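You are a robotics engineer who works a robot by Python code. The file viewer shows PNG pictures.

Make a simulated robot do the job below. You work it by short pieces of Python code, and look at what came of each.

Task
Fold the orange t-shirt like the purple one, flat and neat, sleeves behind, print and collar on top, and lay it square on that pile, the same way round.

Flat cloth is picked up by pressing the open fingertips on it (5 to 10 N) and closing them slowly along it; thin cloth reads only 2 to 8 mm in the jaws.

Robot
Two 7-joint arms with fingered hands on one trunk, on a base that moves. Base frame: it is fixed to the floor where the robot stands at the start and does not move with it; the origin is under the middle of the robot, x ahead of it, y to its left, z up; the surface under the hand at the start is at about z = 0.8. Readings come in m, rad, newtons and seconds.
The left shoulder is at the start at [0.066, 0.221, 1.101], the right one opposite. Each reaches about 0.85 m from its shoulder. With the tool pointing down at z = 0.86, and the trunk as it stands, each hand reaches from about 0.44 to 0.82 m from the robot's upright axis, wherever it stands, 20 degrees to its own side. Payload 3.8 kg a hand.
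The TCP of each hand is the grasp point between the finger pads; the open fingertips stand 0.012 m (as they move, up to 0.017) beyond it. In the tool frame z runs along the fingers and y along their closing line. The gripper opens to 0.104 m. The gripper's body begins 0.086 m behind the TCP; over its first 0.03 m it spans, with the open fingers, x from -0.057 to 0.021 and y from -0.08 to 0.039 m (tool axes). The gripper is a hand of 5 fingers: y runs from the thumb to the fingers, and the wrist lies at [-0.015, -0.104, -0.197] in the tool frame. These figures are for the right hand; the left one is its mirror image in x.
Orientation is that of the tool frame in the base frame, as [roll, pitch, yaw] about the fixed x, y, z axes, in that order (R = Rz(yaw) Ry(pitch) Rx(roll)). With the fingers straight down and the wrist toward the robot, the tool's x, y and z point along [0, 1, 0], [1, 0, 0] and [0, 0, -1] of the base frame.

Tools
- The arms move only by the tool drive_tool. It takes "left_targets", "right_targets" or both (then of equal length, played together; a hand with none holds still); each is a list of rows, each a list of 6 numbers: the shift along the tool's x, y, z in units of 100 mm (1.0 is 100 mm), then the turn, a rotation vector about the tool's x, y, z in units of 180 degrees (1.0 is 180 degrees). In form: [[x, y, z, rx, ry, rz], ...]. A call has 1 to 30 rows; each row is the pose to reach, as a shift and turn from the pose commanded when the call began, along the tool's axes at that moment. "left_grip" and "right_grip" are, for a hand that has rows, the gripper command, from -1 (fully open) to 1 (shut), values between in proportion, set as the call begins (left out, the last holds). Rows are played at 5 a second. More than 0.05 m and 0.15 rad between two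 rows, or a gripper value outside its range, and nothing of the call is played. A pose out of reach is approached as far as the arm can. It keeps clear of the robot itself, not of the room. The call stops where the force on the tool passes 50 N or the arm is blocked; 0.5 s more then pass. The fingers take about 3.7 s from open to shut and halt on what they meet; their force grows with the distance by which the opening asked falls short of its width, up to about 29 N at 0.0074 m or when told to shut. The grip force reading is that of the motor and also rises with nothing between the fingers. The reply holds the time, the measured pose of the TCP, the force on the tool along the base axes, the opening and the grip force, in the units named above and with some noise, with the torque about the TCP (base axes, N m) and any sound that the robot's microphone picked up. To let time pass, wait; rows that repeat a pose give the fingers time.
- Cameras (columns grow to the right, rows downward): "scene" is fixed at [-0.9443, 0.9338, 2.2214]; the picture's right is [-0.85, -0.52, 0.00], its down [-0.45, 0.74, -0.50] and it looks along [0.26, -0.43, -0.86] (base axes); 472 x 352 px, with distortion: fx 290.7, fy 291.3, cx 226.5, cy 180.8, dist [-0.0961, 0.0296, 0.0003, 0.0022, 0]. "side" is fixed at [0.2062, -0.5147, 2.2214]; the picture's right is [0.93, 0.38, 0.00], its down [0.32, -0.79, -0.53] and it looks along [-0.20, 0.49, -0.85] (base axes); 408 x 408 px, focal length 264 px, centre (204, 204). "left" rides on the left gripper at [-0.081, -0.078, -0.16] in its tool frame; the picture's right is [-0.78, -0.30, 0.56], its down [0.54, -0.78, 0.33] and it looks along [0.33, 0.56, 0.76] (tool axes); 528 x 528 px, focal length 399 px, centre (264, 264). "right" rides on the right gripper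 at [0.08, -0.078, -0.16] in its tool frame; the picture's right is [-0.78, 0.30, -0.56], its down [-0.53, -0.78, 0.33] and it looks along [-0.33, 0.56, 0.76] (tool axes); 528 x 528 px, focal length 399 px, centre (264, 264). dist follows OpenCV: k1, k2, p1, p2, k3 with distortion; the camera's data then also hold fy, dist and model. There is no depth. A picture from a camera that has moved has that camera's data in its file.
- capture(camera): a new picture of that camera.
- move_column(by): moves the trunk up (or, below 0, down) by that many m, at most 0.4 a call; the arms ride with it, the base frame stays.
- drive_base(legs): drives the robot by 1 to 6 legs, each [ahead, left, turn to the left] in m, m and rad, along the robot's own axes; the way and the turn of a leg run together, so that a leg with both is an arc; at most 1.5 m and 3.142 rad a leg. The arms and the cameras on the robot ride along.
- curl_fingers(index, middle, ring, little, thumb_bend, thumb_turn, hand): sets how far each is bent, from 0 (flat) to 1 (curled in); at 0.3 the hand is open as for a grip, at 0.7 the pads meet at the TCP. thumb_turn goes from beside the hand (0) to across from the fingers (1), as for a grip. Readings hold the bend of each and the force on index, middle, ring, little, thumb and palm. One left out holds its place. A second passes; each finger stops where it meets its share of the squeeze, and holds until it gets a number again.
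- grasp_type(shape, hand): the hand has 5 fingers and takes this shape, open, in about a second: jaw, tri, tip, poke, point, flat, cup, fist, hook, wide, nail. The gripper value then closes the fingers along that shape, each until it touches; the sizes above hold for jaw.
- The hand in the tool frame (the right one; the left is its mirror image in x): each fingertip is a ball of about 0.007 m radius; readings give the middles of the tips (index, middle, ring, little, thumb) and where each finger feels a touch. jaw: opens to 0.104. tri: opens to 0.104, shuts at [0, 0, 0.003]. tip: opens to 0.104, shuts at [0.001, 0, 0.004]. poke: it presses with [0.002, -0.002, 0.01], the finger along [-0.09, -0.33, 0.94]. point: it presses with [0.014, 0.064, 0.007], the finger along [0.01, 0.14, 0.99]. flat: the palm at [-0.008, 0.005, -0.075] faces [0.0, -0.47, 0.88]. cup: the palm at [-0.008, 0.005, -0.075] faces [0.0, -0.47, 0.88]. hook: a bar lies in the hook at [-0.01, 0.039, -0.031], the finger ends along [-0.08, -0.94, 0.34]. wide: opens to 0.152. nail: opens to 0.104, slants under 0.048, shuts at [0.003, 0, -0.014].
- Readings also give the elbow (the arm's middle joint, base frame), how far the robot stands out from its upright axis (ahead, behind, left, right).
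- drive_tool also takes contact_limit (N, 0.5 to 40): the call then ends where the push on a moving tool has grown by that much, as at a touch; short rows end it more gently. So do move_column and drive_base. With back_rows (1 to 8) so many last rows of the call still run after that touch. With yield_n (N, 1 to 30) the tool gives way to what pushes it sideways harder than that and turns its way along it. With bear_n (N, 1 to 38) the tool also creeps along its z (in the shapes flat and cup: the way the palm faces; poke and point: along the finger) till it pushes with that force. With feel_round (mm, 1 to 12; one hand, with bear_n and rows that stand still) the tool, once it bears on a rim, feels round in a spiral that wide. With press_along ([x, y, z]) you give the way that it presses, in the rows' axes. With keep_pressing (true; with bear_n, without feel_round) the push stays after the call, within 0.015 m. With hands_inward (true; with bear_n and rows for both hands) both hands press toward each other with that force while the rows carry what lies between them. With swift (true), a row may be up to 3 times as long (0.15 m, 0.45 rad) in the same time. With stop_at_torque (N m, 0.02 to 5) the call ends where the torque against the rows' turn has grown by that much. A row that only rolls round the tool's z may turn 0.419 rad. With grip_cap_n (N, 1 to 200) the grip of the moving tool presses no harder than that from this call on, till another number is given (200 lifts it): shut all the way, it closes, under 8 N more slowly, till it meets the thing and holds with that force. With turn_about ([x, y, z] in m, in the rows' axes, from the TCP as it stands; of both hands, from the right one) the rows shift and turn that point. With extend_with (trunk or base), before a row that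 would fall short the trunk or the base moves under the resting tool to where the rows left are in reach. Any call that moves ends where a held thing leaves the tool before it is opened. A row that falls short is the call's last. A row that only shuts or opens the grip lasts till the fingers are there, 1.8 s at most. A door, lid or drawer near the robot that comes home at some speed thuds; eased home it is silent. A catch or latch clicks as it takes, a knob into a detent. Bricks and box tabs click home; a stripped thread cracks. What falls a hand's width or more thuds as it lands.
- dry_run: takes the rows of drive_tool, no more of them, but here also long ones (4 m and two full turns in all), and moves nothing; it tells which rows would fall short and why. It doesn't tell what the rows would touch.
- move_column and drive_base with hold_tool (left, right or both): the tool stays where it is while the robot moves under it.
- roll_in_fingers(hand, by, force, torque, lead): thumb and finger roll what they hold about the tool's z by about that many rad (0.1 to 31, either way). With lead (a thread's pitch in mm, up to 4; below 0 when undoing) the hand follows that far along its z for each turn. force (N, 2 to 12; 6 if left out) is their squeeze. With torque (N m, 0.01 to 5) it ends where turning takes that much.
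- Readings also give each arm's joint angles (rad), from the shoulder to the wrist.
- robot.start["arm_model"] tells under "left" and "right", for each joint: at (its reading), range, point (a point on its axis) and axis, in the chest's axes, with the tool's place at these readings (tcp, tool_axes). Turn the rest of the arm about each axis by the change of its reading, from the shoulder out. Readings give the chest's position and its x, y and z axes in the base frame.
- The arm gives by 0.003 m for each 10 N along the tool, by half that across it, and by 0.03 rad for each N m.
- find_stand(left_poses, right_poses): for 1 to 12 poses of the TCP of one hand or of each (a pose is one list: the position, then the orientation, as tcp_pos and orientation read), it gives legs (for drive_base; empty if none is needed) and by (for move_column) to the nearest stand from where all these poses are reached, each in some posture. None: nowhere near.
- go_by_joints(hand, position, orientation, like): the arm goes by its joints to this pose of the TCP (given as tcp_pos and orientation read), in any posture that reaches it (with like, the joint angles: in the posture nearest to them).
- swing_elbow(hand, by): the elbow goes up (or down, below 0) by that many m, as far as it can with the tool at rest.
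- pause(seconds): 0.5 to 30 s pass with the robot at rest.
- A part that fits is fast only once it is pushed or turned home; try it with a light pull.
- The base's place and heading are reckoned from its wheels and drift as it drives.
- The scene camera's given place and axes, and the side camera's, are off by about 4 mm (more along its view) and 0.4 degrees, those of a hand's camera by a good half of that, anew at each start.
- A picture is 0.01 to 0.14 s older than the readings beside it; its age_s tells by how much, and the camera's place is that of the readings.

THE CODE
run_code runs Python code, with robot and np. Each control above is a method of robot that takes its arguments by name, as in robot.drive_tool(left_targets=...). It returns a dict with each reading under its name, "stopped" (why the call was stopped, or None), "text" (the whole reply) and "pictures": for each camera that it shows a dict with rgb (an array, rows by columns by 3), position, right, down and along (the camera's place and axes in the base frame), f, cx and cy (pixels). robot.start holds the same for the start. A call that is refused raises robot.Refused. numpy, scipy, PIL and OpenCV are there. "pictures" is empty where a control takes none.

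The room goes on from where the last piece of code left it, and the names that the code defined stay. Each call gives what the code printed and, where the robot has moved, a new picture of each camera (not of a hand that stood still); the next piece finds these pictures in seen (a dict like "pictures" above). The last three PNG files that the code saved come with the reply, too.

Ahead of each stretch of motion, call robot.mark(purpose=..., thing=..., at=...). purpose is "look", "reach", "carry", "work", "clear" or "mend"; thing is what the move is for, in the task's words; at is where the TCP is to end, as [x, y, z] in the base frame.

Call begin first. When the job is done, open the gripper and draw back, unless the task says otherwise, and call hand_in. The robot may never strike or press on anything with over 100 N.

Request:
begin()

```text
The code runs in /workdir/runs/start0.
time_s: 0.0
left_tcp_pos: [0.4896, 0.3751, 1.0128]
left_orientation: [3.138, -0.003, 1.571]
left_ft_force: [0.0, 0.0, 0.0]
left_moment: [0.0, 0.0, 0.0]
left_opening: 0.1038
left_gripper_force: 0.0
left_shape: jaw
left_bend: [0.3, 0.3, 0.3, 0.3, 0.3, 0.97]
left_finger forces: [0.1, 0.1, 0.0, 0.1, 0.0, 0.0]
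left_fingertips: [[-0.0064, 0.0582, 0.0029], [0.0123, 0.0592, 0.0045], [0.0283, 0.0602, -0.0003], [0.0423, 0.057, -0.019], [0.0001, -0.0591, 0.0018]]
left_joint angles: [0.66, 1.11, 0.103, 2.039, 1.117, -1.688, 0.372]
left_elbow: [0.1491, 0.4839, 1.0]
right_tcp_pos: [0.4866, -0.0936, 1.0538]
right_orientation: [-3.136, 0.002, 1.58]
right_ft_force: [0.0, 0.0, 0.0]
right_moment: [0.0, 0.0, 0.0]
right_opening: 0.1038
right_gripper_force: 0.0
right_shape: jaw
right_bend: [0.3, 0.3, 0.3, 0.3, 0.3, 0.97]
right_finger forces: [0.1, 0.1, 0.1, 0.1, 0.1, 0.0]
right_fingertips: [[0.0064, 0.0573, 0.0027], [-0.0112, 0.0594, 0.0042], [-0.0278, 0.0595, -0.0003], [-0.0429, 0.0564, -0.019], [-0.0001, -0.058, 0.0021]]
right_joint angles: [1.922, 0.78, -1.265, 2.07, -1.89, 1.686, -1.932]
right_elbow: [0.289, -0.4061, 1.145]
trunk travel left (down, up): [-0.183, 0.273]
robot x, y, heading: [0.0021, -0.0002, -0.001]
stands out: [0.56, 0.32, 0.56, 0.48]
chest position: [0.0266, -0.0, 1.1083]
chest axes: [[0.9809, -0.0001, -0.1943], [0.0001, 1.0, -0.0001], [0.1943, 0.0001, 0.9809]]
at 0 s; pictures: scene, right, left, side
```

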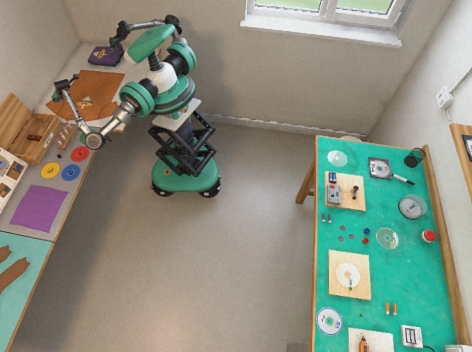

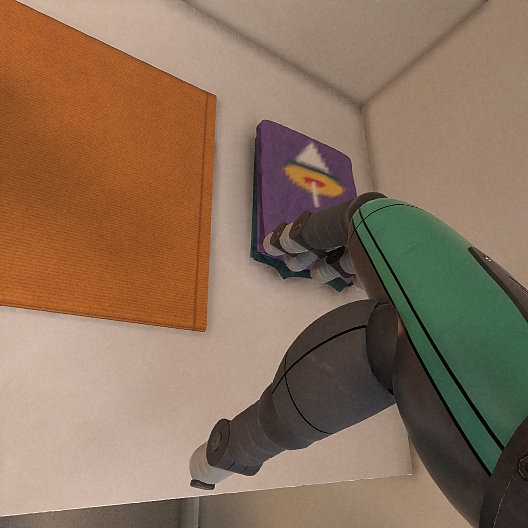

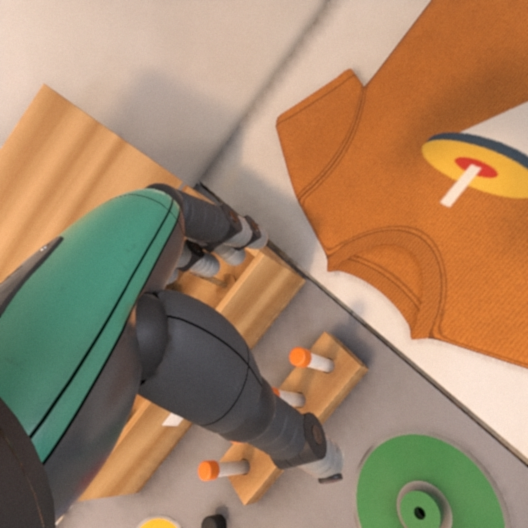

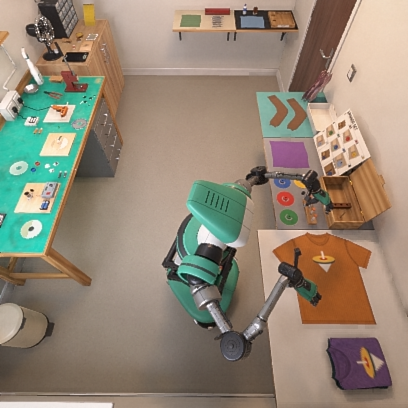

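```python
import numpy as np, cv2
from PIL import Image
print(robot.start.keys())
P=robot.start['pictures']
for k,v in P.items():
    print(k,{a:(b if a!='rgb' else b.shape) for a,b in v.items()})
def ray(c,u,v):
    x=(u-c['cx'])/c['f']; y=(v-c['cy'])/c.get('fy',c['f'])
    if c.get('dist') is not None:
        K=np.array([[c['f'],0,c['cx']],[0,c.get('fy',c['f']),c['cy']],[0,0,1]])
        x,y=cv2.undistortPoints(np.array([[[u,v]]],float),K,np.array(c['dist'],float))[0,0]
    return np.array(c['right'])*x+np.array(c['down'])*y+np.array(c['along'])
def bp(c,u,v,z=0.8):
    d=ray(c,u,v);p=np.array(c['position']);return p+d*(z-p[2])/d[2]
def proj(c,X):
    X=np.asarray(X,float)-np.array(c['position'])
    z=X@np.array(c['along']);x=X@np.array(c['right'])/z;y=X@np.array(c['down'])/z
    if c.get('dist') is not None:
        k1,k2,p1,p2,k3=c['dist'];r2=x*x+y*y;s=1+k1*r2+k2*r2**2+k3*r2**3
        x,y=x*s+2*p1*x*y+p2*(r2+2*x*x),y*s+p1*(r2+2*y*y)+2*p2*x*y
    u=c['f']*x+c['cx'];v=c.get('fy',c['f'])*y+c['cy']
    u=np.where(z>0.01,u,-100);
    return u,v
def ortho(c,z=0.8,x0=0.2,x1=1.0,y0=-0.65,y1=0.45,s=1000,grid=True):
    # picture: up=+x, left=+y
    xs=x1-np.arange(int((x1-x0)*s))/s; ys=y1-np.arange(int((y1-y0)*s))/s
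    X,Y=np.meshgrid(xs,ys,indexing='ij')
    u,v=proj(c,np.stack([X,Y,np.full_like(X,z)],-1))
    im=cv2.remap(np.ascontiguousarray(c['rgb']),u.astype('f4'),v.astype('f4'),cv2.INTER_CUBIC)
    if grid:
        ov=im.copy()
        for x in np.arange(np.ceil(x0*20-1e-6)/20,x1,0.05):
            r=int(round((x1-x)*s));cv2.line(ov,(0,r),(im.shape[1],r),(0,255,255),1)
        for y in np.arange(np.ceil(y0*20-1e-6)/20,y1,0.05):
            r=int(round((y1-y)*s));cv2.line(ov,(r,0),(r,im.shape[0]),(0,255,255),1)
        im=cv2.addWeighted(ov,0.3,im,0.7,0)
        for x in np.arange(np.ceil(x0*10-1e-6)/10,x1,0.1):
            r=int(round((x1-x)*s));cv2.putText(im,'%.1f'%x,(2,r-2),0,0.45,(0,0,255),1)
        for y in np.arange(np.ceil(y0*10-1e-6)/10,y1,0.1):
            r=int(round((y1-y)*s));cv2.putText(im,'%.1f'%y,(r+2,12),0,0.45,(0,0,255),1)
    return im
def save(n,im): Image.fromarray(im).save(n)
save('a.png',ortho(P['side']))
save('b.png',ortho(P['right']))
save('c.png',ortho(P['left']))
print(robot.start['arm_model'])
```

```text
dict_keys(['stopped', 'text', 'time_s', 'left_tcp_pos', 'left_orientation', 'left_ft_force', 'left_moment', 'left_opening', 'left_gripper_force', 'left_shape', 'left_bend', 'left_finger forces', 'left_fingertips', 'left_joint angles', 'left_elbow', 'right_tcp_pos', 'right_orientation', 'right_ft_force', 'right_moment', 'right_opening', 'right_gripper_force', 'right_shape', 'right_bend', 'right_finger forces', 'right_fingertips', 'right_joint angles', 'right_elbow', 'trunk travel left (down, up)', 'robot x, y, heading', 'stands out', 'chest position', 'chest axes', 'pictures', 'arm_model'])
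scene {'position': array([-0.9443,  0.9338,  2.2214]), 'right': array([-0.8546, -0.5193,  0.    ]), 'down': array([-0.4488,  0.7385, -0.5032]), 'along': array([ 0.2613, -0.43  , -0.8642]), 'f': 290.7, 'cx': 226.5, 'cy': 180.8, 'fy': 291.3, 'dist': array([-0.0961,  0.0296,  0.0003,  0.0022,  0.    ]), 'model': 'radial', 'age_s': 0.026, 'rgb': (352, 472, 3)}
right {'position': array([ 0.4078, -0.0139,  1.2132]), 'right': array([ 0.3039, -0.7725,  0.5577]), 'down': array([-0.7744, -0.5412, -0.3277]), 'along': array([ 0.5549, -0.3323, -0.7626]), 'f': 398.8, 'cx': 264.0, 'cy': 264.0, 'age_s': 0.025, 'rgb': (528, 528, 3)}
left {'position': array([0.4117, 0.2935, 1.1717]), 'right': array([-0.2955, -0.7737, -0.5605]), 'down': array([-0.7748,  0.5373, -0.3333]), 'along': array([ 0.559 ,  0.3359, -0.7581]), 'f': 398.8, 'cx': 264.0, 'cy': 264.0, 'age_s': 0.046, 'rgb': (528, 528, 3)}
side {'position': array([ 0.2062, -0.5147,  2.2214]), 'right': array([0.9265, 0.3764, 0.    ]), 'down': array([ 0.3204, -0.7885, -0.525 ]), 'along': array([-0.1976,  0.4864, -0.8511]), 'f': 263.6, 'cx': 204.0, 'cy': 204.0, 'age_s': 0.04, 'rgb': (408, 408, 3)}
{'left': {'at': [0.65921, 1.10985, 0.10297, 2.03854, 1.11771, -1.68704, 0.37123], 'range': [[-1.15192, 2.96706], [-0.40143, 2.56563], [-2.56563, 2.56563], [0.03491, 2.51327], [-2.86234, 2.86234], [-2.00713, 2.00713], [-3.00197, 3.00197]], 'point': [[0.0397, 0.152, 0.0002], [0.0397, 0.221, 0.0002], [0.0635, 0.2995, -0.0306], [0.1408, 0.4839, -0.0822], [0.2132, 0.4701, -0.0019], [0.3311, 0.3891, 0.1693], [0.3722, 0.3893, 0.1328]], 'axis': [[0.0, -1.0, -0.0001], [0.7903, 0.0, 0.6127], [-0.2725, -0.8957, 0.3514], [0.6271, -0.4423, -0.6411], [-0.5285, 0.363, -0.7674], [-0.24, -0.931, -0.2751], [-0.7475, -0.0036, 0.6643]], 'slides': [False, False, False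, False, False, False, False], 'tcp': [0.4724, 0.375, -0.0035], 'tool_axes': [[-0.001, 1.0, 0.0043], [0.9804, 0.0001, 0.1972], [0.1972, 0.0044, -0.9804]]}, 'right': {'at': [1.92161, 0.77946, -1.26519, 2.06961, -1.89106, 1.68546, -1.93156], 'range': [[-1.15192, 2.96706], [-0.40143, 2.56563], [-2.56563, 2.56563], [0.03491, 2.51327], [-2.86234, 2.86234], [-2.00713, 2.00713], [-3.00197, 3.00197]], 'point': [[0.0397, -0.1522, 0.0002], [0.0397, -0.2212, 0.0002], [0.0982, -0.2828, 0.0216], [0.2503, -0.4064, 0.0868], [0.29, -0.3172, 0.1354], [0.3217, -0.1094, 0.2098], [0.3626, -0.1092, 0.173]], 'axis': [[0.0, -1.0, -0.0001], [0.3439, 0.0001, -0.939], [0.6679, -0.703, 0.2445], [-0.5266, -0.2141, 0.8227], [0.1423, 0.9319, 0.3336], [-0.6297, 0.3453, -0.6958], [0.7424, 0.0038, -0.67]], 'slides': [False, False, False, False, False, False, False], 'tcp': [0.4616, -0.0939, 0.0359], 'tool_axes': [[-0.0083, 1.0, -0.0036], [0.9818, 0.0088, 0.1897], [0.1897, -0.0019, -0.9818]]}}
at 0 s; pictures: a.png, b.png, c.png
```

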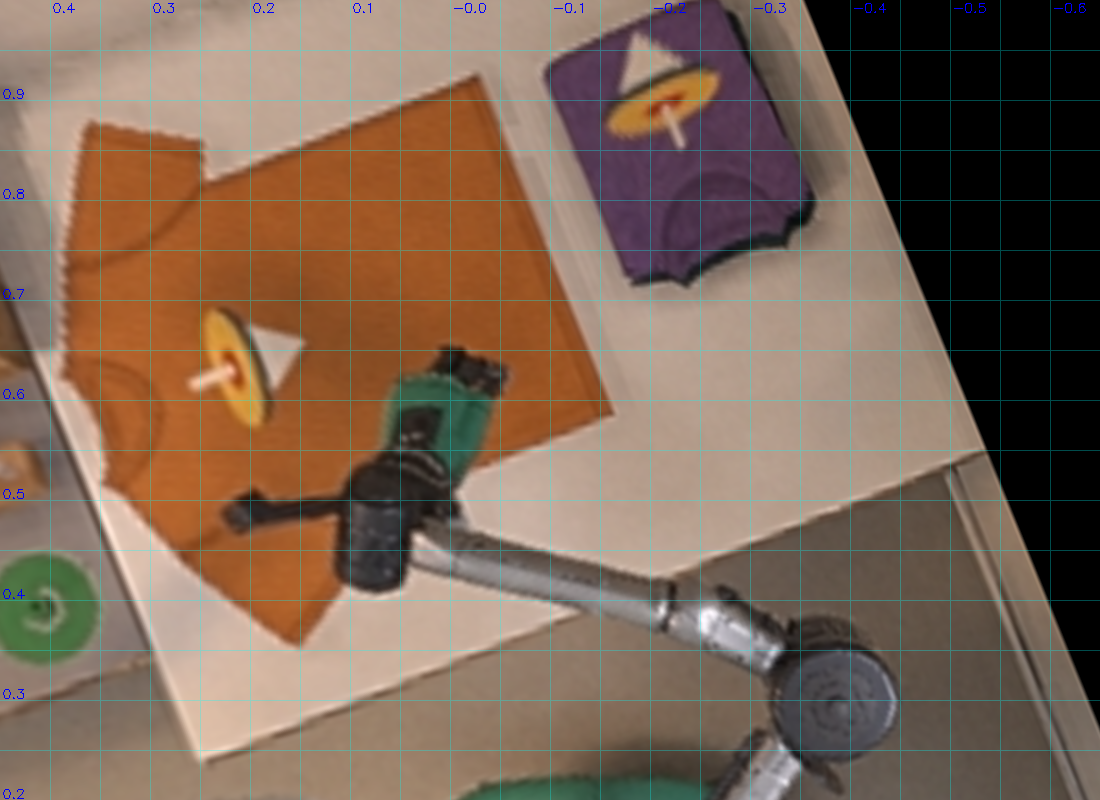

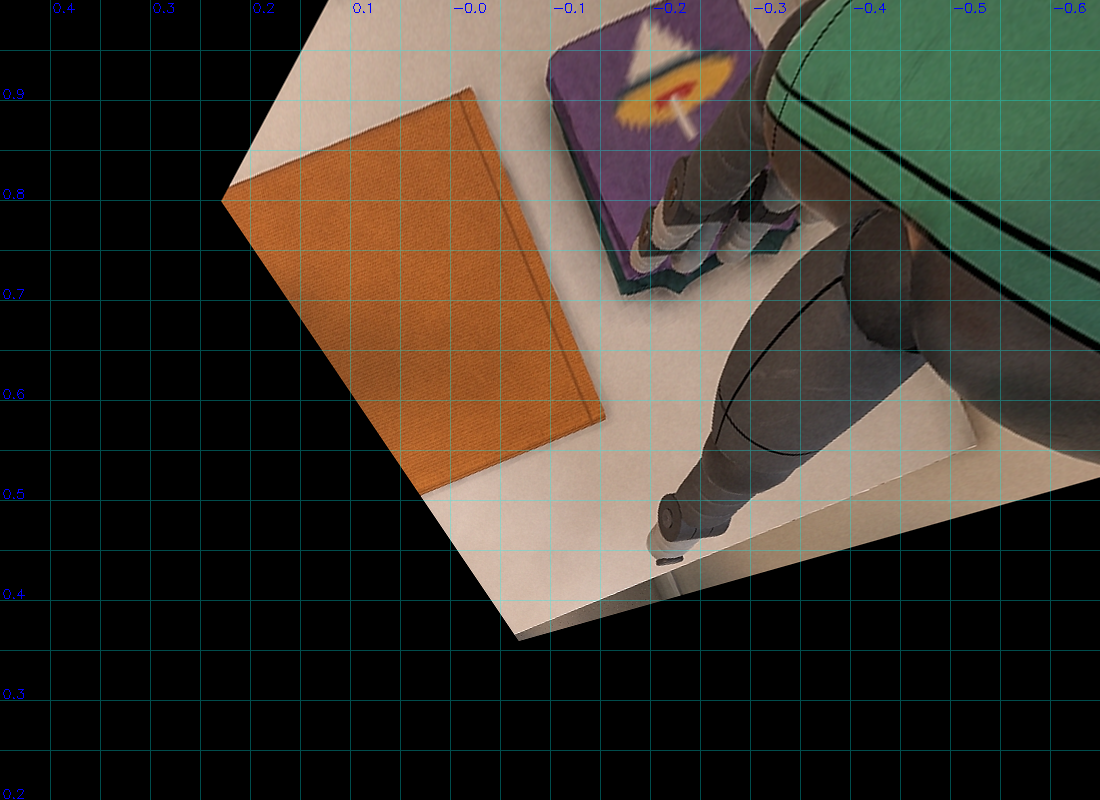

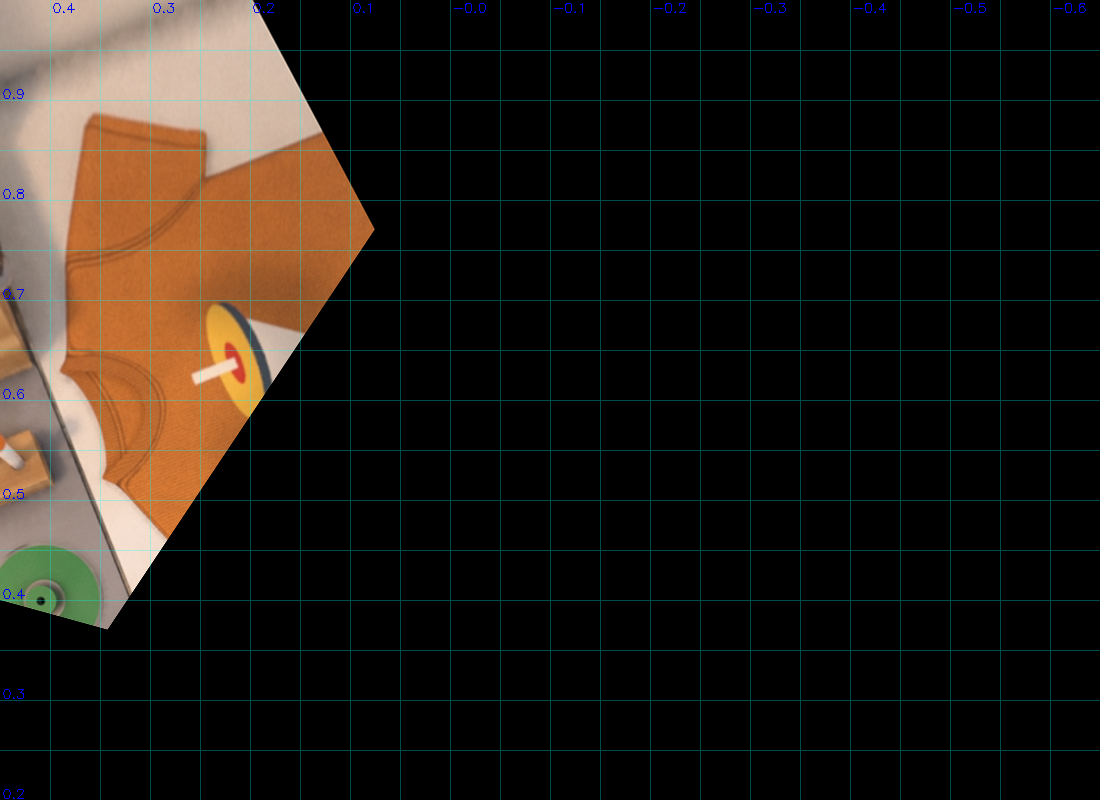

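```python
TH=np.radians(21.8)
Av=np.array([np.cos(TH),np.sin(TH),0]);Lv=np.array([-np.sin(TH),np.cos(TH),0]);Zv=np.array([0,0,1.])
def W(a,l,z): return a*Av+l*Lv+z*Zv
def T(p): p=np.asarray(p,float);return np.array([p@Av,p@Lv,p[2]])
def orth(c,z=0.8,a0=0.25,a1=1.05,l0=-0.8,l1=0.3,s=1000,grid=True):
    xs=a1-np.arange(int((a1-a0)*s))/s; ys=l1-np.arange(int((l1-l0)*s))/s
    X,Y=np.meshgrid(xs,ys,indexing='ij')
    u,v=proj(c,X[...,None]*Av+Y[...,None]*Lv+z*Zv)
    im=cv2.remap(np.ascontiguousarray(c['rgb']),u.astype('f4'),v.astype('f4'),cv2.INTER_CUBIC)
    if grid:
        ov=im.copy()
        for x in np.arange(np.ceil(a0*20-1e-6)/20,a1,0.05):
            r=int(round((a1-x)*s));cv2.line(ov,(0,r),(im.shape[1],r),(0,255,255),1)
        for y in np.arange(np.ceil(l0*20-1e-6)/20,l1,0.05):
            r=int(round((l1-y)*s));cv2.line(ov,(r,0),(r,im.shape[0]),(0,255,255),1)
        im=cv2.addWeighted(ov,0.3,im,0.7,0)
        st=10 if s<1500 else 20
        for x in np.arange(np.ceil(a0*st-1e-6)/st,a1,1/st):
            r=int(round((a1-x)*s));cv2.putText(im,'%.2f'%x,(2,r-2),0,0.45,(0,0,255),1)
        for y in np.arange(np.ceil(l0*st-1e-6)/st,l1,1/st):
            r=int(round((l1-y)*s));cv2.putText(im,'%.2f'%y,(r+2,12),0,0.45,(0,0,255),1)
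    return im
def avgcap(cam,n=6):
    cs=[robot.capture(camera=cam) for i in range(n)]
    cs=[c['pictures'][cam] for c in cs]
    c=dict(cs[-1]);c['rgb']=np.mean([x['rgb'] for x in cs],0).astype('u1');return c
S0=avgcap('side');C0=avgcap('scene')
save('a.png',orth(S0))
save('b.png',orth(C0))
save('c.png',cv2.resize(S0['rgb'][150:408,150:408],None,fx=4,fy=4,interpolation=cv2.INTER_CUBIC))
```

```text
at 0 s; pictures: a.png, b.png, c.png
```

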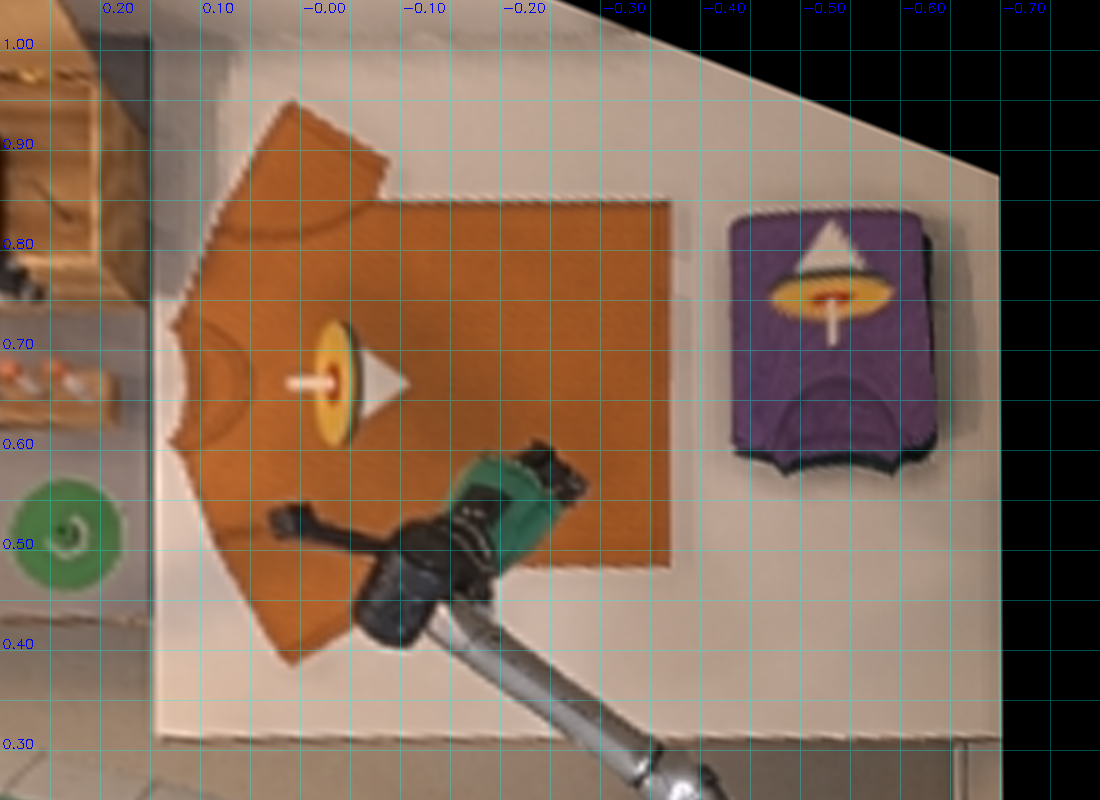

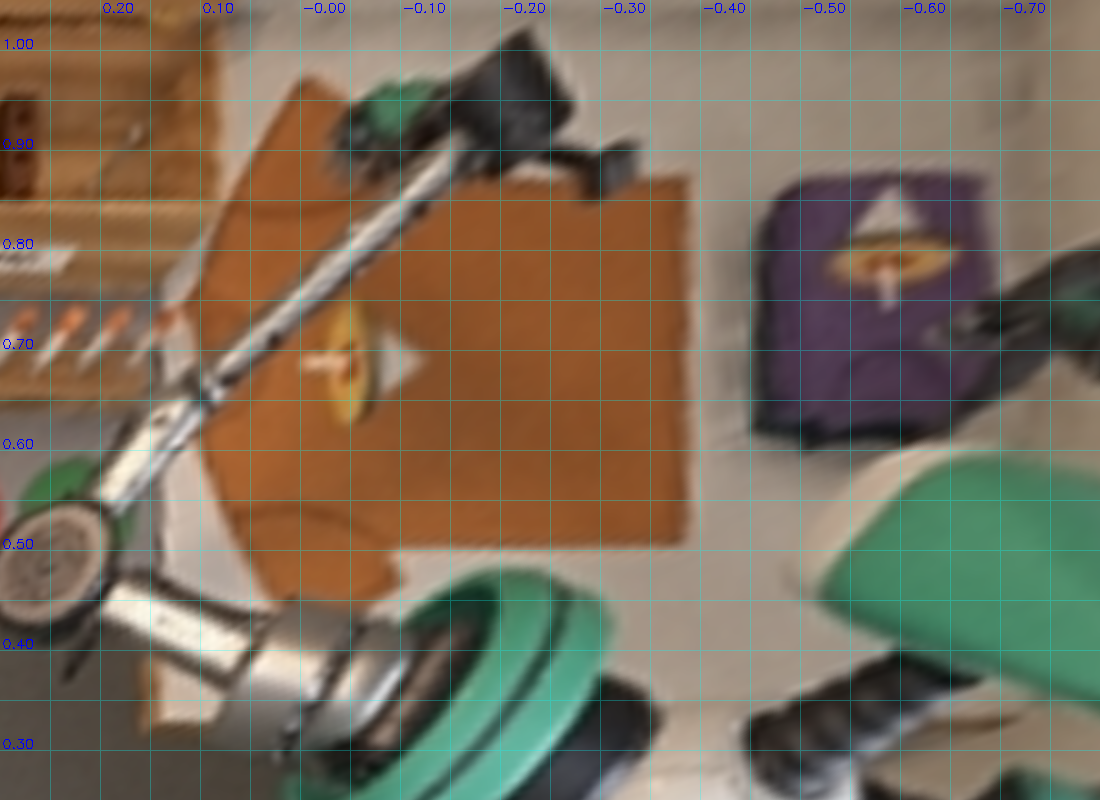

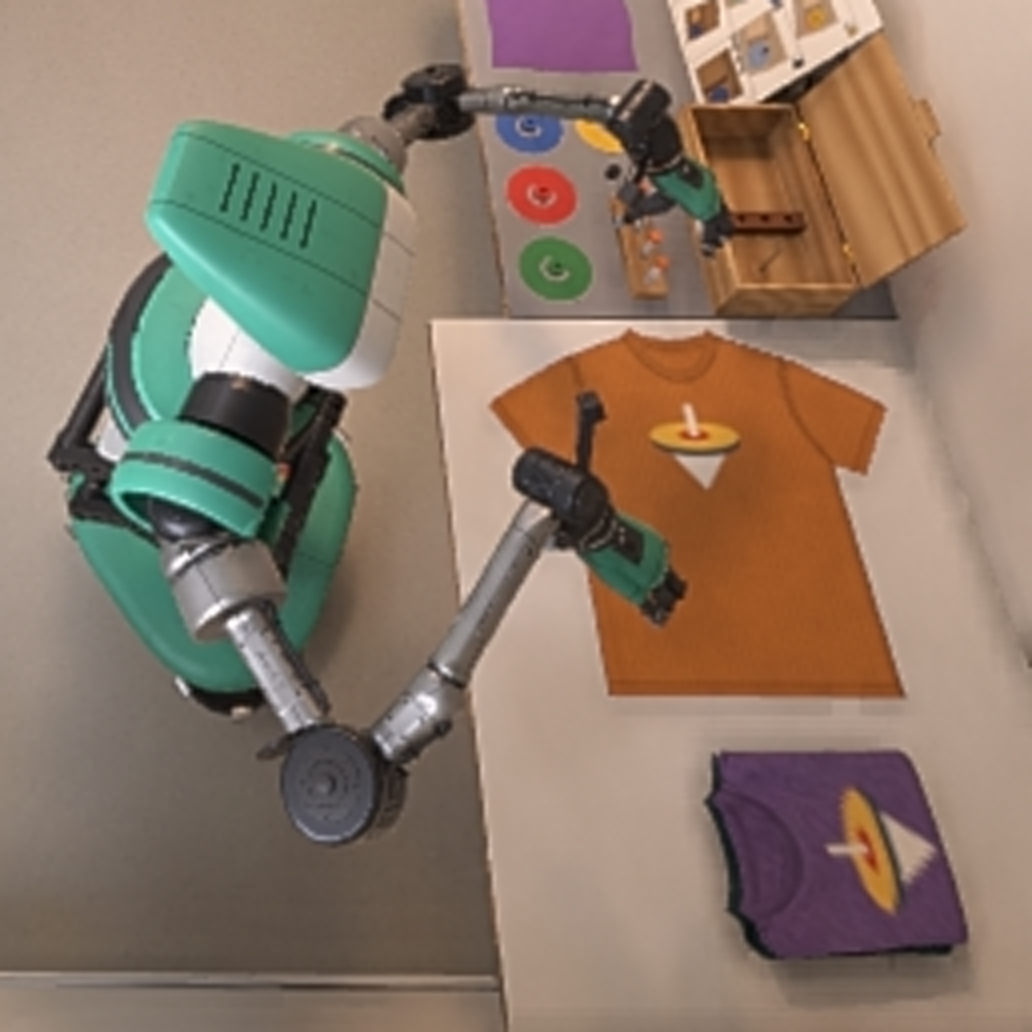

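```python
save('a.png',cv2.resize(C0['rgb'][0:230,0:300],None,fx=4,fy=4,interpolation=cv2.INTER_CUBIC))
R0=avgcap('right');L0=avgcap('left')
save('b.png',cv2.resize(R0['rgb'][80:340,180:440],None,fx=4,fy=4,interpolation=cv2.INTER_CUBIC))
save('c.png',cv2.resize(L0['rgb'][30:380,240:528],None,fx=3,fy=3,interpolation=cv2.INTER_CUBIC))
def tri(obs):
    A=np.zeros((3,3));b=np.zeros(3)
    for c,u,v in obs:
        d=ray(c,u,v);d/=np.linalg.norm(d);M=np.eye(3)-np.outer(d,d);A+=M;b+=M@c['position']
    X=np.linalg.solve(A,b)
    return X,[np.round(np.array(proj(c,X))-[u,v],1) for c,u,v in obs]
for nm,obs in {'hem near':[(R0,206,331),(S0,150+610/4-.4,150+695/4-.4)],'hem far':[(R0,216,95),(S0,150+906/4-.4,150+696/4-.4)],
 'sleeve far':[(L0,277,123),(S0,150+886/4-.4,150+405/4-.4)],'sleeve far2':[(L0,350,69),(S0,150+866/4-.4,150+473/4-.4)],
 'pile cone tip':[(R0,312,142),(S0,150+936/4-.4,150+848/4-.4)],'pile stick':[(R0,317,207),(S0,150+828/4-.4,150+849/4-.4)],
 'stick':[(L0,444,204),(S0,150+688/4-.4,150+403/4-.4)]}.items():
    X,e=tri(obs);print(nm,T(X).round(4),e)
print(robot.start['text'])
help(robot.drive_tool)
print([m for m in dir(robot) if not m.startswith('_')])
```

```text
hem near [ 0.4875 -0.3679  0.7885] [array([ 0.4, -1.3]), array([-0.3, -0. ])]
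hem far [ 0.8621 -0.3664  0.7818] [array([-0. , -0.1]), array([0., 0.])]
sleeve far [0.9486 0.0113 0.8015] [array([-1.3, -0.2]), array([-0.2,  0.2])]
sleeve far2 [ 0.8858 -0.0893  0.8083] [array([-0.3, -0.1]), array([-0.,  0.])]
pile cone tip [ 0.8222 -0.5305  0.816 ] [array([0., 0.]), array([0., 0.])]
pile stick [ 0.6978 -0.5324  0.8159] [array([ 0. , -0.4]), array([-0.1,  0.1])]
stick [0.6663 0.011  0.8098] [array([1.2, 0.8]), array([ 0.3, -0. ])]
time_s: 0.0
left_tcp_pos: [0.4896, 0.3751, 1.0128]
left_orientation: [3.138, -0.003, 1.571]
left_ft_force: [0.0, 0.0, 0.0]
left_moment: [0.0, 0.0, 0.0]
left_opening: 0.1038
left_gripper_force: 0.0
left_shape: jaw
left_bend: [0.3, 0.3, 0.3, 0.3, 0.3, 0.97]
left_finger forces: [0.1, 0.1, 0.0, 0.1, 0.0, 0.0]
left_fingertips: [[-0.0064, 0.0582, 0.0029], [0.0123, 0.0592, 0.0045], [0.0283, 0.0602, -0.0003], [0.0423, 0.057, -0.019], [0.0001, -0.0591, 0.0018]]
left_joint angles: [0.66, 1.11, 0.103, 2.039, 1.117, -1.688, 0.372]
left_elbow: [0.1491, 0.4839, 1.0]
right_tcp_pos: [0.4866, -0.0936, 1.0538]
right_orientation: [-3.136, 0.002, 1.58]
right_ft_force: [0.0, 0.0, 0.0]
right_moment: [0.0, 0.0, 0.0]
right_opening: 0.1038
right_gripper_force: 0.0
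right_shape: jaw
right_bend: [0.3, 0.3, 0.3, 0.3, 0.3, 0.97]
right_finger forces: [0.1, 0.1, 0.1, 0.1, 0.1, 0.0]
right_fingertips: [[0.0064, 0.0573, 0.0027], [-0.0112, 0.0594, 0.0042], [-0.0278, 0.0595, -0.0003], [-0.0429, 0.0564, -0.019], [-0.0001, -0.058, 0.0021]]
right_joint angles: [1.922, 0.78, -1.265, 2.07, -1.89, 1.686, -1.932]
right_elbow: [0.289, -0.4061, 1.145]
trunk travel left (down, up): [-0.183, 0.273]
robot x, y, heading: [0.0021, -0.0002, -0.001]
stands out: [0.56, 0.32, 0.56, 0.48]
chest position: [0.0266, -0.0, 1.1083]
chest axes: [[0.9809, -0.0001, -0.1943], [0.0001, 1.0, -0.0001], [0.1943, 0.0001, 0.9809]]
Help on function call in module __main__:

call(**given)

['Refused', 'start']
at 0 s; pictures: a.png, b.png, c.png
```

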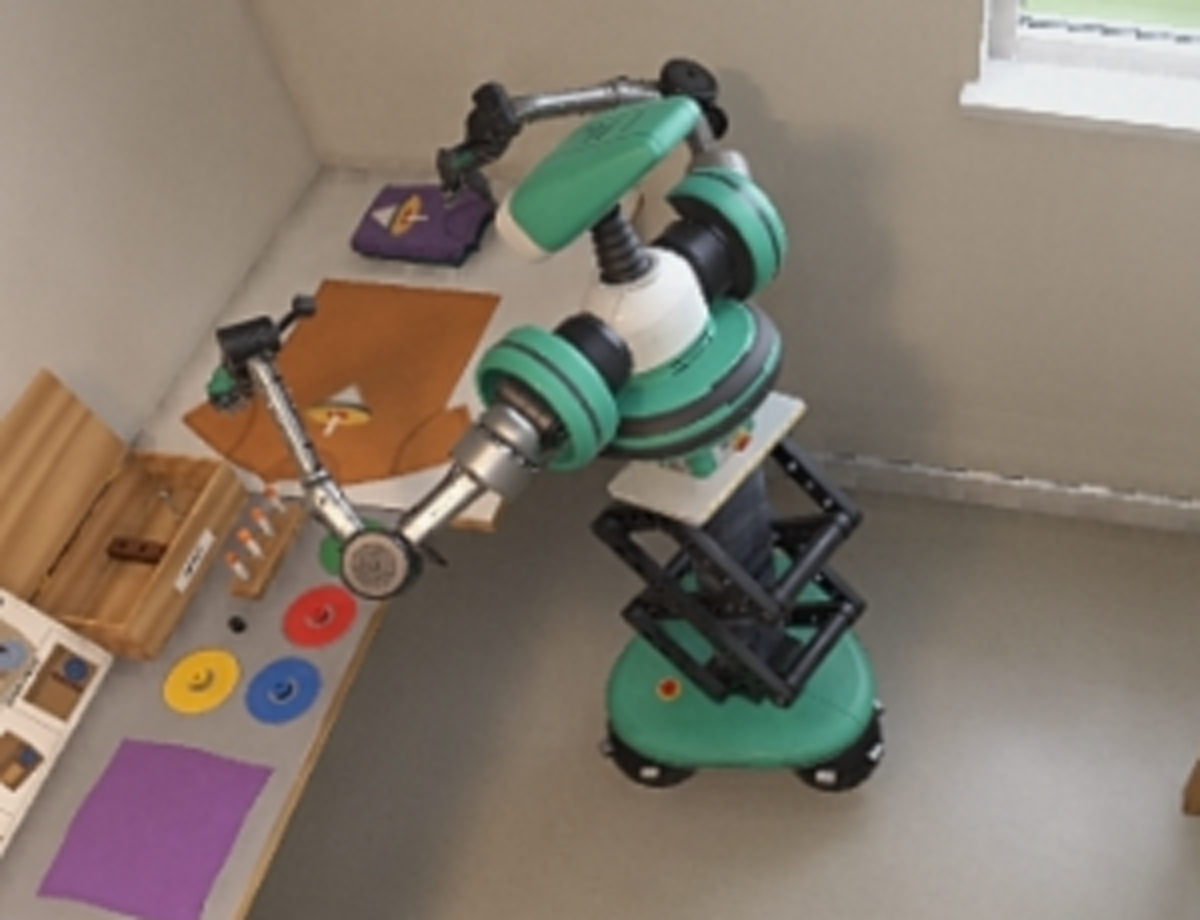

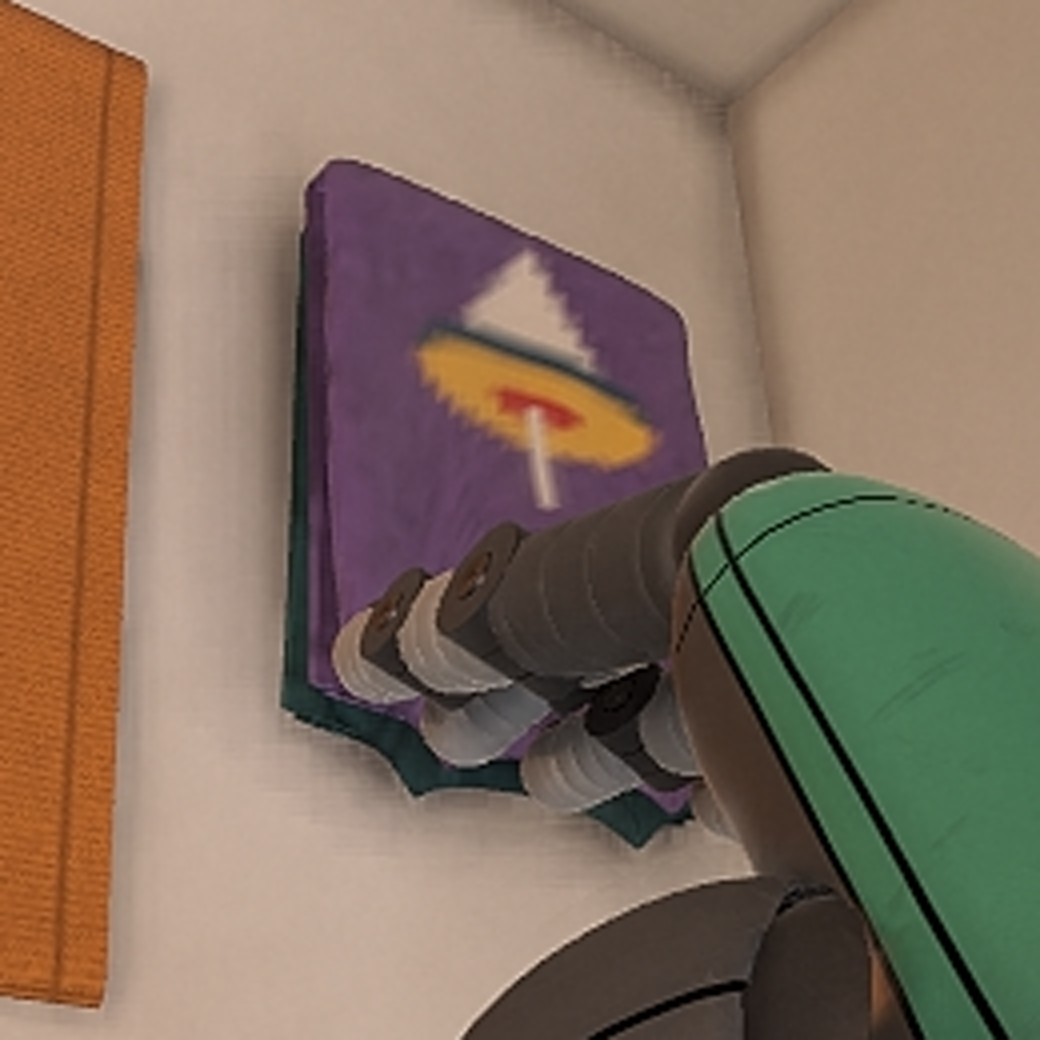

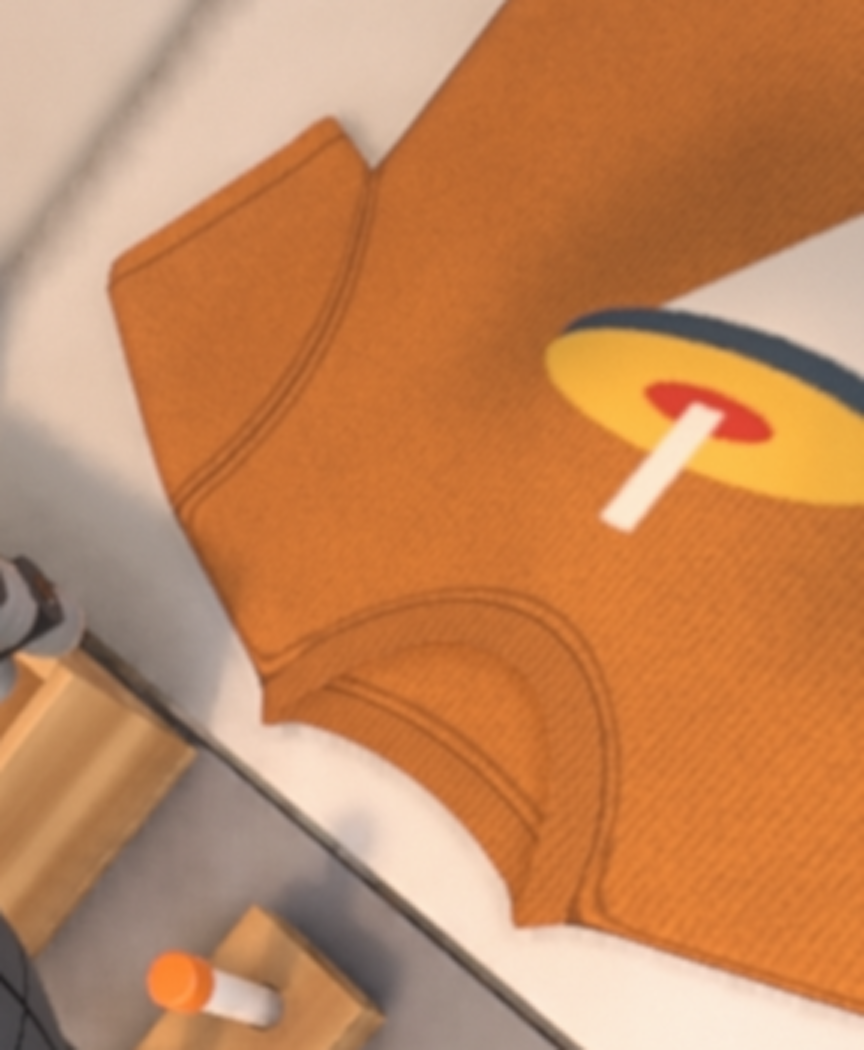

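```python
from scipy.spatial.transform import Rotation as Rot
from scipy.optimize import least_squares
for nm,(p1,p2) in {'plate rear':((697,525),(805,403)),'sc rear1':((778,610),(860,515)),'sc rear2':((788,700),(862,603))}.items():
    def f(v):
        return np.r_[np.array(proj(C0,[v[0],v[1],v[2]]))-np.array(p1)/4+.4,np.array(proj(C0,[v[0],-v[1],v[2]]))-np.array(p2)/4+.4]
    s=least_squares(f,[-.1,.1,.7]);print(nm,s.x.round(3),s.fun.round(1))
    if nm=='plate rear': print(' front',bp(C0,610/4,490/4,s.x[2]))
    if nm=='sc rear1': print(' front',bp(C0,595/4,522/4,s.x[2]))
    if nm=='sc rear2': print(' front',bp(C0,625/4,610/4,s.x[2]))
print('base',bp(C0,605/4,700/4,0.15),bp(C0,880/4,700/4,0.15),bp(C0,640/4,780/4,0.03),bp(C0,840/4,790/4,0.03))
print('wall corner',T(bp(C0,320/4,168/4,0.8)),'sill',T(bp(C0,962/4,100/4,0.95)), 'floor wall',T(bp(C0,1000/4,520/4,0)))
AM=robot.start['arm_model']
def fk(h,q):
    m=AM[h];R=np.eye(3);t=np.zeros(3);pts=[]
    for i in range(7):
        p=R@np.array(m['point'][i])+t;ax=R@np.array(m['axis'][i]);pts.append(p)
        Ri=Rot.from_rotvec(ax/np.linalg.norm(ax)*(q[i]-m['at'][i])).as_matrix()
        R=Ri@R;t=Ri@(t-p)+p
    return R@np.array(m['tcp'])+t,R@np.array(m['tool_axes']).T,pts
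st=robot.start
CR=np.array(st['chest axes']).T;CP=np.array(st['chest position'])
for h in ['left','right']:
    p,R,pts=fk(h,st[h+'_joint angles']);print(h,CR@p+CP,(CR@R).round(2).tolist(),[ (CR@x+CP).round(3).tolist() for x in pts])
def Rtool(yaw=0,tilt=0,roll=0):
    # yaw: heading of tool y in table frame (deg); tilt>0: fingers point ahead; roll>0: fingers point left
    R0=np.array([[0,1,0],[1,0,0],[0,0,-1.]]).T
    return Rot.from_euler('z',TH+np.radians(yaw)).as_matrix()@Rot.from_euler('x',np.radians(roll)).as_matrix()@Rot.from_euler('y',-np.radians(tilt)).as_matrix()@R0
def pose(a,l,z,yaw=0,tilt=0,roll=0): return list(W(a,l,z))+list(Rot.from_matrix(Rtool(yaw,tilt,roll)).as_euler('xyz'))
print(robot.find_stand(left_poses=[pose(.568,.09,.812),pose(.76,.09,1.0)],right_poses=[pose(.568,-.35,.812),pose(.76,-.35,1.0)]))
print(robot.find_stand(left_poses=[pose(.83,-.45,.85,0,-15)],right_poses=[pose(.83,-.61,.85,0,-15)]))
print(robot.find_stand(left_poses=[pose(.69,-.12,.812,-90)],right_poses=[pose(.52,-.12,.812,-90)]))
```

```text
plate rear [-0.099  0.144  0.896] [-0.2 -0.1  0.2  0.2]
 front [0.05062533 0.15909306 0.89629323]
sc rear1 [-0.21   0.117  0.724] [ 0.3  0.3 -0.4 -0.3]
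 front [0.15670989 0.12697257 0.72437148]
sc rear2 [-0.202  0.124  0.459] [-0.1 -0.   0.1  0.1]
 front [0.16623096 0.12109177 0.45891825]
base [0.25222451 0.18367177 0.15      ] [-0.24261593 -0.11645741  0.15      ] [0.13089093 0.25783216 0.03      ] [-0.24715756  0.05505087  0.03      ]
wall corner [ 1.03709676 -0.71753736  0.8       ] sill [-0.2853185  -0.88685757  0.95      ] floor wall [-0.45003643 -0.66777352  0.        ]
left [0.48924722 0.37506844 1.01338206] [[-0.0, 1.0, 0.0], [1.0, 0.0, 0.0], [0.0, 0.0, -1.0]] [[0.066, 0.152, 1.101], [0.066, 0.221, 1.101], [0.083, 0.299, 1.066], [0.149, 0.484, 1.0], [0.235, 0.47, 1.065], [0.384, 0.389, 1.21], [0.417, 0.389, 1.167]]
right [ 0.48609833 -0.09414229  1.05392746] [[-0.01, 1.0, -0.01], [1.0, 0.01, -0.0], [-0.0, -0.01, -1.0]] [[0.066, -0.152, 1.101], [0.066, -0.221, 1.101], [0.127, -0.283, 1.11], [0.289, -0.407, 1.145], [0.337, -0.317, 1.185], [0.383, -0.11, 1.252], [0.416, -0.109, 1.208]]
{'stopped': None, 'text': 'legs: [[0.15, 0.0, 0.0], [0.0, 0.0, 0.262]]\nby: 0.0', 'legs': [[0.15, 0.0, 0.0], [0.0, 0.0, 0.262]], 'by': 0.0, 'pictures': {}}
{'stopped': None, 'text': 'legs: [[0.3, -0.3, 0.0], [0.0, 0.0, 0.262]]\nby: 0.0', 'legs': [[0.3, -0.3, 0.0], [0.0, 0.0, 0.262]], 'by': 0.0, 'pictures': {}}
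{'stopped': None, 'text': 'legs: [[0.075, 0.0, 0.0]]\nby: -0.1', 'legs': [[0.075, 0.0, 0.0]], 'by': -0.1, 'pictures': {}}
at 0 s; pictures: scene, side
```

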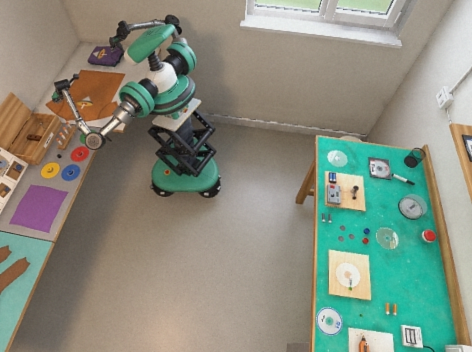

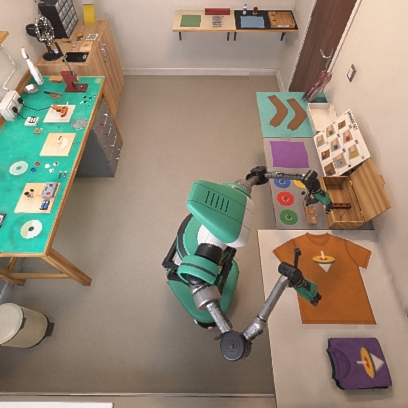

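```python
import time,os,shutil
print(os.cpu_count())
def rel(p,stand):
    # pose p seen from a robot at stand (a,l,heading deg), expressed for the robot as it stands now
    a,l,hd=stand;Rs=Rot.from_euler('z',TH+np.radians(hd))
    pos=Rs.inv().apply(np.array(p[:3])-W(a,l,0));R=Rs.inv()*Rot.from_euler('xyz',p[3:])
    return list(pos)+list(R.as_euler('xyz'))
def fs(stand,lp,rp):
    kw={}
    if lp: kw['left_poses']=[rel(p,stand) for p in lp]
    if rp: kw['right_poses']=[rel(p,stand) for p in rp]
    r=robot.find_stand(**kw);return r.get('legs'),r.get('by')
t=time.time()
for a in [.74,.78,.82,.86,.9,.94]:
    print(a,fs((0,0,0),None,[pose(a,-.22,.85)]),round(time.time()-t,1))
save('a.png',orth(S0,z=0.825,a0=0.53,a1=0.9,l0=-0.7,l1=-0.36,s=2500))
save('b.png',orth(R0,z=0.825,a0=0.53,a1=0.9,l0=-0.7,l1=-0.36,s=2500))
save('c.png',orth(S0,z=0.8,a0=0.1,a1=0.5,l0=-0.8,l1=0.3,s=1000,grid=False))
```

```text
2
0.74 ([[0.075, 0.0, 0.0]], 0.0) 0.2
0.78 ([[0.075, 0.0, 0.0]], -0.1) 0.4
0.82 ([[0.15, 0.0, 0.0]], 0.0) 0.6
0.86 ([[0.15, 0.0, 0.0], [0.0, 0.0, 0.262]], 0.0) 0.7
0.9 ([[0.15, 0.0, 0.0], [0.0, 0.0, 0.262]], -0.1) 0.9
0.94 ([[0.225, -0.075, 0.0], [0.0, 0.0, 0.262]], 0.0) 1.1
at 0 s; pictures: scene, side, a.png, b.png, c.png
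```

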